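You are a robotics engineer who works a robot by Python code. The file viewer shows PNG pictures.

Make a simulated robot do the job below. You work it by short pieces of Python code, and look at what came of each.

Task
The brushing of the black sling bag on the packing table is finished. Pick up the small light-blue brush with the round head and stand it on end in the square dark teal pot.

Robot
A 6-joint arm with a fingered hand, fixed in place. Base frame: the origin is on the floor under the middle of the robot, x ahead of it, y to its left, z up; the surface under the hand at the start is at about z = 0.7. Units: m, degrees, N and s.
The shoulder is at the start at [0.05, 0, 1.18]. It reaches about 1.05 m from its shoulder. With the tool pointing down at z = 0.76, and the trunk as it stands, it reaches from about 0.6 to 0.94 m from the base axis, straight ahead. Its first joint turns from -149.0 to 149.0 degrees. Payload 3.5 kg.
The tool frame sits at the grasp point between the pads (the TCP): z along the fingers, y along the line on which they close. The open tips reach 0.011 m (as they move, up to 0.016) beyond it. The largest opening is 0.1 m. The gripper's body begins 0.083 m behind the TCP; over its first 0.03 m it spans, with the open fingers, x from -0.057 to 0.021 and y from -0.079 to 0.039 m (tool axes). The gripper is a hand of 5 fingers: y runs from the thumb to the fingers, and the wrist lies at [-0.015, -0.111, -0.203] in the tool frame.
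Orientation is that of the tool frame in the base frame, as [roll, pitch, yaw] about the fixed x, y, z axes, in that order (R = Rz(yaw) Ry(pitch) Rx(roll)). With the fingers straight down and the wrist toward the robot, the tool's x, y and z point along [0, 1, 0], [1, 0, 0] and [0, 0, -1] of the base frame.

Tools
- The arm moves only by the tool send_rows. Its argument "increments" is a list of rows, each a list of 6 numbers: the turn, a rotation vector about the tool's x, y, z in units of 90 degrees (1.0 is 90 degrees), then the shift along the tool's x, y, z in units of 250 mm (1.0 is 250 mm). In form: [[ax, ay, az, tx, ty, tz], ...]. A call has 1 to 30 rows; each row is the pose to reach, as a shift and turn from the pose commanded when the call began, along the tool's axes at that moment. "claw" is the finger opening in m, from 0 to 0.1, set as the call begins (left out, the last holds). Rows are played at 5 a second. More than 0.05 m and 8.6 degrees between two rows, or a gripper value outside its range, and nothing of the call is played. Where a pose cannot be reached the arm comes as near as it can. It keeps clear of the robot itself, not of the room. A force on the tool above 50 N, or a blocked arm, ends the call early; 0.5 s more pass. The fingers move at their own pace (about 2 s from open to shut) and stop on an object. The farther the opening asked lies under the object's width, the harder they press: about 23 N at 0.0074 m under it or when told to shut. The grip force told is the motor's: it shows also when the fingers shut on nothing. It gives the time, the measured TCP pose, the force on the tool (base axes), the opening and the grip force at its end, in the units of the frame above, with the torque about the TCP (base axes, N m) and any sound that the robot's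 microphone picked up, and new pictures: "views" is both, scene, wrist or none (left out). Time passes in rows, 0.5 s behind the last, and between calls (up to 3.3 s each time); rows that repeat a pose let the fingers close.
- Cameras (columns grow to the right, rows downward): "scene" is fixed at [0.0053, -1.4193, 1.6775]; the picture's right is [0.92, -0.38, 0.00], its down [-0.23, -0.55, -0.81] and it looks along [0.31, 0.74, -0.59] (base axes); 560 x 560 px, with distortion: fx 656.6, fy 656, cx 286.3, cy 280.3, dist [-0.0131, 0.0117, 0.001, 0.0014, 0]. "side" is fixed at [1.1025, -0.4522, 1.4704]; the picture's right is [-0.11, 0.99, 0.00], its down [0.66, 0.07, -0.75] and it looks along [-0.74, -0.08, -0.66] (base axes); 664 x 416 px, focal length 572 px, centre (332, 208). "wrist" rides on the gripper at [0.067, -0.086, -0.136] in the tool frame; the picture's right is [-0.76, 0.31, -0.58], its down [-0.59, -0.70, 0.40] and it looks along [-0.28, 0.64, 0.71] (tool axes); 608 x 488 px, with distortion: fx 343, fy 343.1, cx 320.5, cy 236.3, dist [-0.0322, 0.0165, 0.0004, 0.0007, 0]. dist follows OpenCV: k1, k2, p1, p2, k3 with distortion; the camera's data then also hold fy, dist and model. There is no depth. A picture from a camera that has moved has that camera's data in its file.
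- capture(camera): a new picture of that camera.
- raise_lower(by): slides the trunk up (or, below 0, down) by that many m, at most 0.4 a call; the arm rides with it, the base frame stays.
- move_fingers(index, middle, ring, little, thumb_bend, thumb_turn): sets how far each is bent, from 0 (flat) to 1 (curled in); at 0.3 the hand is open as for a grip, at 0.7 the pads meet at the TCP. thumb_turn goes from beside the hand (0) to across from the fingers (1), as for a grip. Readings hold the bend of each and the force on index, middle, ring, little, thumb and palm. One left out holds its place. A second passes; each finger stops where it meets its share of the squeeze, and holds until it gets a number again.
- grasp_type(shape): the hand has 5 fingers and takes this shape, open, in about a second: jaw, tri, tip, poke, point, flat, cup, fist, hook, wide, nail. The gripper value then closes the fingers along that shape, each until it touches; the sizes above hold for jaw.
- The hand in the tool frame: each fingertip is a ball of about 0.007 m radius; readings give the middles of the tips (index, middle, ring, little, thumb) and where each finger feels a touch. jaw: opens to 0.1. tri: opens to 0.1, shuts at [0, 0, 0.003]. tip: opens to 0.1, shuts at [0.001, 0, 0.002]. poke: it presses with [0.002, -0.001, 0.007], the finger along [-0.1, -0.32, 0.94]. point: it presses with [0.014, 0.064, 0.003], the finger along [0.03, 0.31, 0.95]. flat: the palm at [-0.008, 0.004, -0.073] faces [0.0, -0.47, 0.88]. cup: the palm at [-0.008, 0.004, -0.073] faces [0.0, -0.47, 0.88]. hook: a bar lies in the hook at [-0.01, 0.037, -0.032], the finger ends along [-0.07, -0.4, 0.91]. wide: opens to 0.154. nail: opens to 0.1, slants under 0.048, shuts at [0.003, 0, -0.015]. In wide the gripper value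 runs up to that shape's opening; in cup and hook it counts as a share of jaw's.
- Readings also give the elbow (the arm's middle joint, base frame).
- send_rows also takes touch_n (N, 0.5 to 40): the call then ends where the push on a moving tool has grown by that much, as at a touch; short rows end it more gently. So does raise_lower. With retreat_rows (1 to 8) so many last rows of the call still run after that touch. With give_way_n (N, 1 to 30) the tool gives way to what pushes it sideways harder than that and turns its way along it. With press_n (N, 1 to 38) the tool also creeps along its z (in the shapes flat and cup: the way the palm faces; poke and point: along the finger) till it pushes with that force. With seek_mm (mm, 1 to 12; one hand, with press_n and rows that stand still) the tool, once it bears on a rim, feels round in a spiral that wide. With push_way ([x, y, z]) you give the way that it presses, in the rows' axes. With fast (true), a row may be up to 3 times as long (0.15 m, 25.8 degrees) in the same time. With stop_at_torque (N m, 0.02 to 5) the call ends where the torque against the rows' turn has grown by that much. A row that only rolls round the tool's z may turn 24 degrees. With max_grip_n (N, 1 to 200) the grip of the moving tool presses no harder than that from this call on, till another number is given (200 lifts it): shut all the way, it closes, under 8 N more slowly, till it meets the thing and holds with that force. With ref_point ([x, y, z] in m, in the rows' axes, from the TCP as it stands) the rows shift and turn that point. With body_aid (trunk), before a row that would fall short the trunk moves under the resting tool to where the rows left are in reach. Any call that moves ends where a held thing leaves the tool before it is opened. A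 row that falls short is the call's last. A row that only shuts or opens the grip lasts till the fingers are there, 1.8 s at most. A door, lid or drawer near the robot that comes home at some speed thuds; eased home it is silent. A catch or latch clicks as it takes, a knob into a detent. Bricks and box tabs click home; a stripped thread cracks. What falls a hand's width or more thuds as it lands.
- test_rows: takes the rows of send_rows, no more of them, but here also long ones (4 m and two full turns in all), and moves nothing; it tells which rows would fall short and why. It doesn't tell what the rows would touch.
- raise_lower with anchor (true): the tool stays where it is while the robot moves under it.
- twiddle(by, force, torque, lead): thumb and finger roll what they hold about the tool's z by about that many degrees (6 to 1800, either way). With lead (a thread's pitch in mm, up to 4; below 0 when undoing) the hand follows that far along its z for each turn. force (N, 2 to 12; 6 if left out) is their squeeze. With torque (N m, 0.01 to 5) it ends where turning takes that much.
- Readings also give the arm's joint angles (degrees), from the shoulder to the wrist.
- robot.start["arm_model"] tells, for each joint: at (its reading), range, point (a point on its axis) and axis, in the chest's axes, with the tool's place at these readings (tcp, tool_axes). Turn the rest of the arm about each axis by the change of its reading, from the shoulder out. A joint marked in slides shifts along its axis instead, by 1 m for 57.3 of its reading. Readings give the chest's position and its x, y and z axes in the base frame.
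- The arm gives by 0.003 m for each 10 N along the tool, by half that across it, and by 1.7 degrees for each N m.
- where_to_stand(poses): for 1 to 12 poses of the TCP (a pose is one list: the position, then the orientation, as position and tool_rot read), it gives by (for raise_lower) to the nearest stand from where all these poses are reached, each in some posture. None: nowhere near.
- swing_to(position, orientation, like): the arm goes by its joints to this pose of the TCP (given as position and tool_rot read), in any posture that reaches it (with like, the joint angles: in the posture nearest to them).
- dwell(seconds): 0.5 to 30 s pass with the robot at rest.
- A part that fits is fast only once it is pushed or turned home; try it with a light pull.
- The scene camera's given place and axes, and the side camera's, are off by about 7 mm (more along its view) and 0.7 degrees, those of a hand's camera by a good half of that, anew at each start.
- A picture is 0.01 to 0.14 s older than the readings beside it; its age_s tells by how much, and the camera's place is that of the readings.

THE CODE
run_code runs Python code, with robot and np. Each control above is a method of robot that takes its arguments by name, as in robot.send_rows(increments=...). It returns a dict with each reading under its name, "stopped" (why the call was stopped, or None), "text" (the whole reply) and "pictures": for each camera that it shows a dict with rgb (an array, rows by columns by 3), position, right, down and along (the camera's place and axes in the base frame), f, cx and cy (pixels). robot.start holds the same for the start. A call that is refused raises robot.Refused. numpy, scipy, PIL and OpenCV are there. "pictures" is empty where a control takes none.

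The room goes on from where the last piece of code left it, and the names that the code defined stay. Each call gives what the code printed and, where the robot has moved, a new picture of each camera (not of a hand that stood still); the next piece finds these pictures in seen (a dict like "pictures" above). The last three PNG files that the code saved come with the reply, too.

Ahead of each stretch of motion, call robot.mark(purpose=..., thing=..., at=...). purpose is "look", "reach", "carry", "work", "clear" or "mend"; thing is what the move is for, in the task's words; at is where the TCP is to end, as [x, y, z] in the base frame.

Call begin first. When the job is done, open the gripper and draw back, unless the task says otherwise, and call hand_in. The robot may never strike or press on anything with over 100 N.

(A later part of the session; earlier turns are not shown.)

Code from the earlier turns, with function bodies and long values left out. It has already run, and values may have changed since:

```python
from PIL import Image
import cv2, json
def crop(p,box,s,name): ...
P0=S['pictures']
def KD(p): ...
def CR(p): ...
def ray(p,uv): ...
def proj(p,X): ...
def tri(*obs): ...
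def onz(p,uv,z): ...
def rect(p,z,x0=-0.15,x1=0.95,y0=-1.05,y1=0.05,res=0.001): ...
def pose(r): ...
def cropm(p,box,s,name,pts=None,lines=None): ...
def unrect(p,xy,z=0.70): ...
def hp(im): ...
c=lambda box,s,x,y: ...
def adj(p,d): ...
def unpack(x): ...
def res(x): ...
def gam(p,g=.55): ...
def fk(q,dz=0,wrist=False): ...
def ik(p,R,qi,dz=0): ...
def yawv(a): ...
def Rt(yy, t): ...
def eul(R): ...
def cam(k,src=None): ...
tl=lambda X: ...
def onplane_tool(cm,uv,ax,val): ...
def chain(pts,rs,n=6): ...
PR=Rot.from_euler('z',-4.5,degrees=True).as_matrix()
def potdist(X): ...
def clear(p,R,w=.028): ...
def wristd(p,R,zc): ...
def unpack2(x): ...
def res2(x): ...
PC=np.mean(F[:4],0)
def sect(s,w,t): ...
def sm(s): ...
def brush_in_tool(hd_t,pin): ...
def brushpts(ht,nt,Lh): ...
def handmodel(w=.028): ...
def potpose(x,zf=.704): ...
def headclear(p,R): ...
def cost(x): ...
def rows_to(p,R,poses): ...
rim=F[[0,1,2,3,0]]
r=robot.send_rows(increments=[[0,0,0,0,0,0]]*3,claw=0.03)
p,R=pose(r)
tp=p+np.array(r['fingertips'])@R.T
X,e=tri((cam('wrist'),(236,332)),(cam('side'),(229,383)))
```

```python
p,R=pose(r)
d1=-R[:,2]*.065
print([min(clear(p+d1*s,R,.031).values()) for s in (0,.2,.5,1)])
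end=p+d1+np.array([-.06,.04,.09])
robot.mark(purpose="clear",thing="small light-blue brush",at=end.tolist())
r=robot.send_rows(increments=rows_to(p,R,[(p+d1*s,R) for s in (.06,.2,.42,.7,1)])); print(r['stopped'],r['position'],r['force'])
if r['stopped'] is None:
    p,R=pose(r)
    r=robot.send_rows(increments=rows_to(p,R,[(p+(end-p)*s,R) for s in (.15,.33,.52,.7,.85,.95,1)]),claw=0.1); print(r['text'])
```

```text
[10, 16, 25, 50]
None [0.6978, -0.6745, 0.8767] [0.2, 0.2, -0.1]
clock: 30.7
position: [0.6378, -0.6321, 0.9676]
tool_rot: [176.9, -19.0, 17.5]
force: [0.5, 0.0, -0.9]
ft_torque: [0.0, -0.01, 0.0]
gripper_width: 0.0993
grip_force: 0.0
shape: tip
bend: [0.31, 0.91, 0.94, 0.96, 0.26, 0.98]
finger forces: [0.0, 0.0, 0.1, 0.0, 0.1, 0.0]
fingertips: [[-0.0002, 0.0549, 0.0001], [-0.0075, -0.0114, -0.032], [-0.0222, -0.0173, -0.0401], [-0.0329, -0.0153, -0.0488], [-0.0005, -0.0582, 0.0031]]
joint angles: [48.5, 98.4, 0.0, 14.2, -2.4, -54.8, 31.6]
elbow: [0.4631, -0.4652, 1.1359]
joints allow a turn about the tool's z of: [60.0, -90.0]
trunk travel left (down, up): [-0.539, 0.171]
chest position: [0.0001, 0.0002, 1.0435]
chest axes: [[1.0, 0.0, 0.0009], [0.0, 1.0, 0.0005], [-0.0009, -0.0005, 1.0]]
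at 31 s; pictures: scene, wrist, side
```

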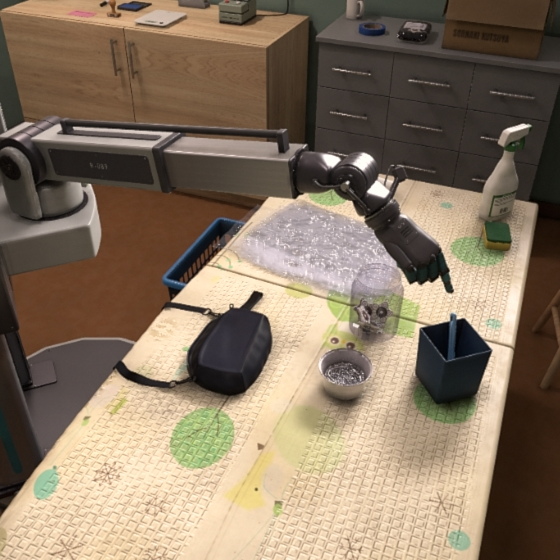

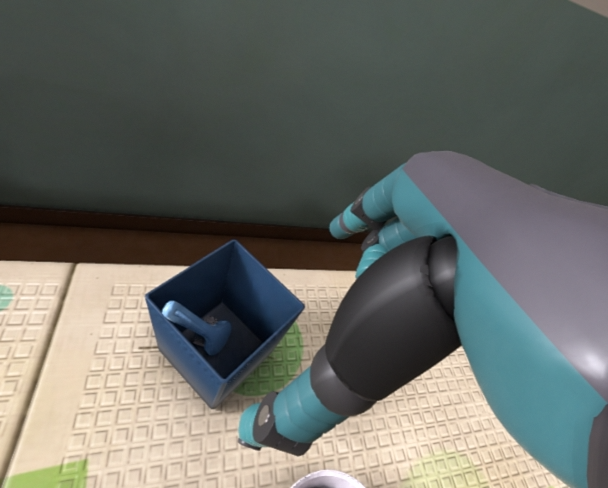

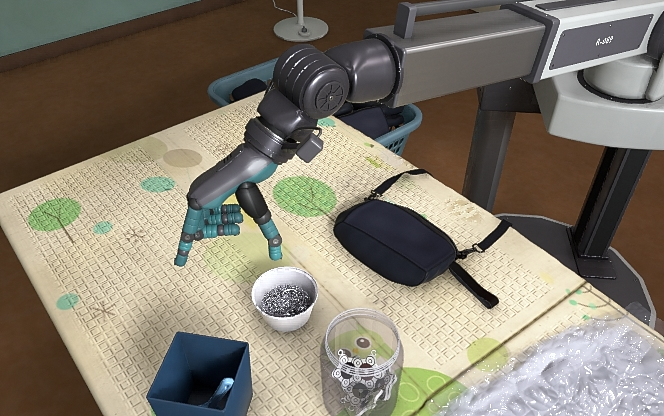

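```python
w3,sc3,sd3=cam('wrist'),cam('scene'),cam('side')
X,e=tri((w3,(171,309)),(sd3,(229,382)),(sc3,(453.5,317))); print('tip',X,e)
Hc=onz(w3,(216,337),.724); d=X-Hc; print('head',Hc,'len',np.linalg.norm(d),'lean',np.degrees(np.arccos(d[2]/np.linalg.norm(d))))
cropm(gam(w3,.6),(135,230,315,420),5,'a.png',None,[rim])
df=lambda k:np.clip(np.abs(cv2.GaussianBlur(seen[k]['rgb'],(0,0),1).astype(int)-cv2.GaussianBlur(P0[k]['rgb'],(0,0),1).astype(int))*4,0,255).astype('u1')
Image.fromarray(df('scene')).save('b.png'); Image.fromarray(df('side')).save('c.png')
```

```text
tip [ 0.7279 -0.6249  0.8369] [array([-1.1,  0.4]), array([-1.7,  0.5]), array([-0.9, -0.2])]
head [ 0.7098 -0.6719  0.724 ] len 0.12361455921453736 lean 24.063145200704188
at 31 s; pictures: a.png, b.png, c.png
```

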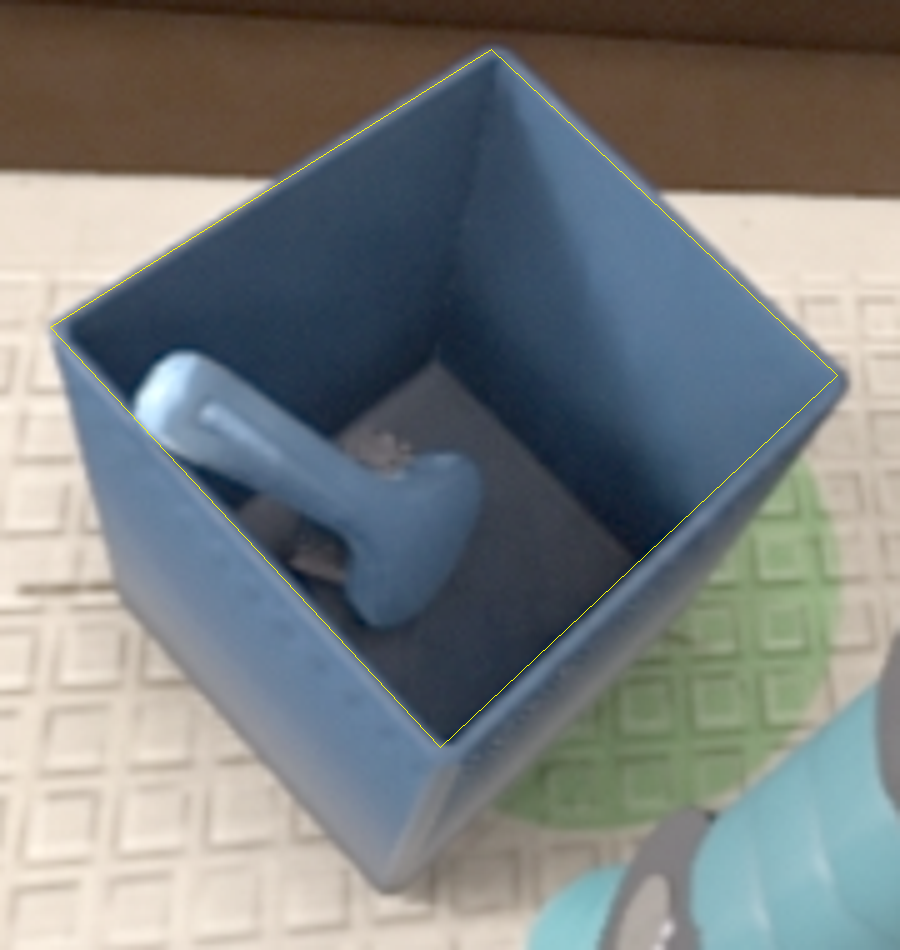

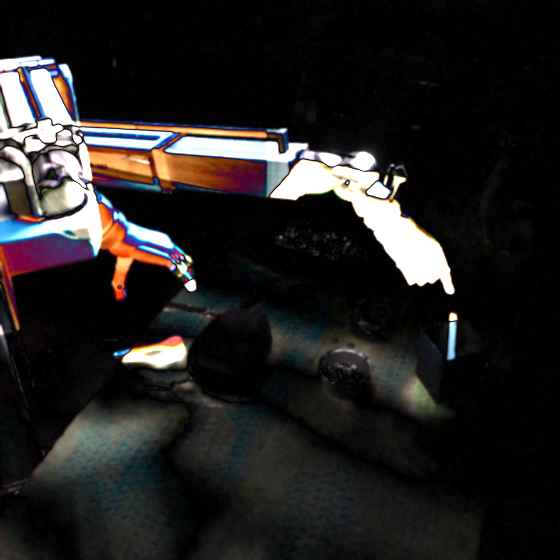

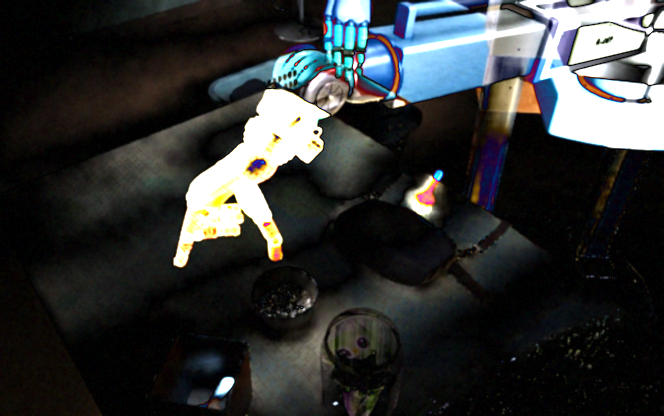

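Request:
hand_in()

```text
Handed in.
```

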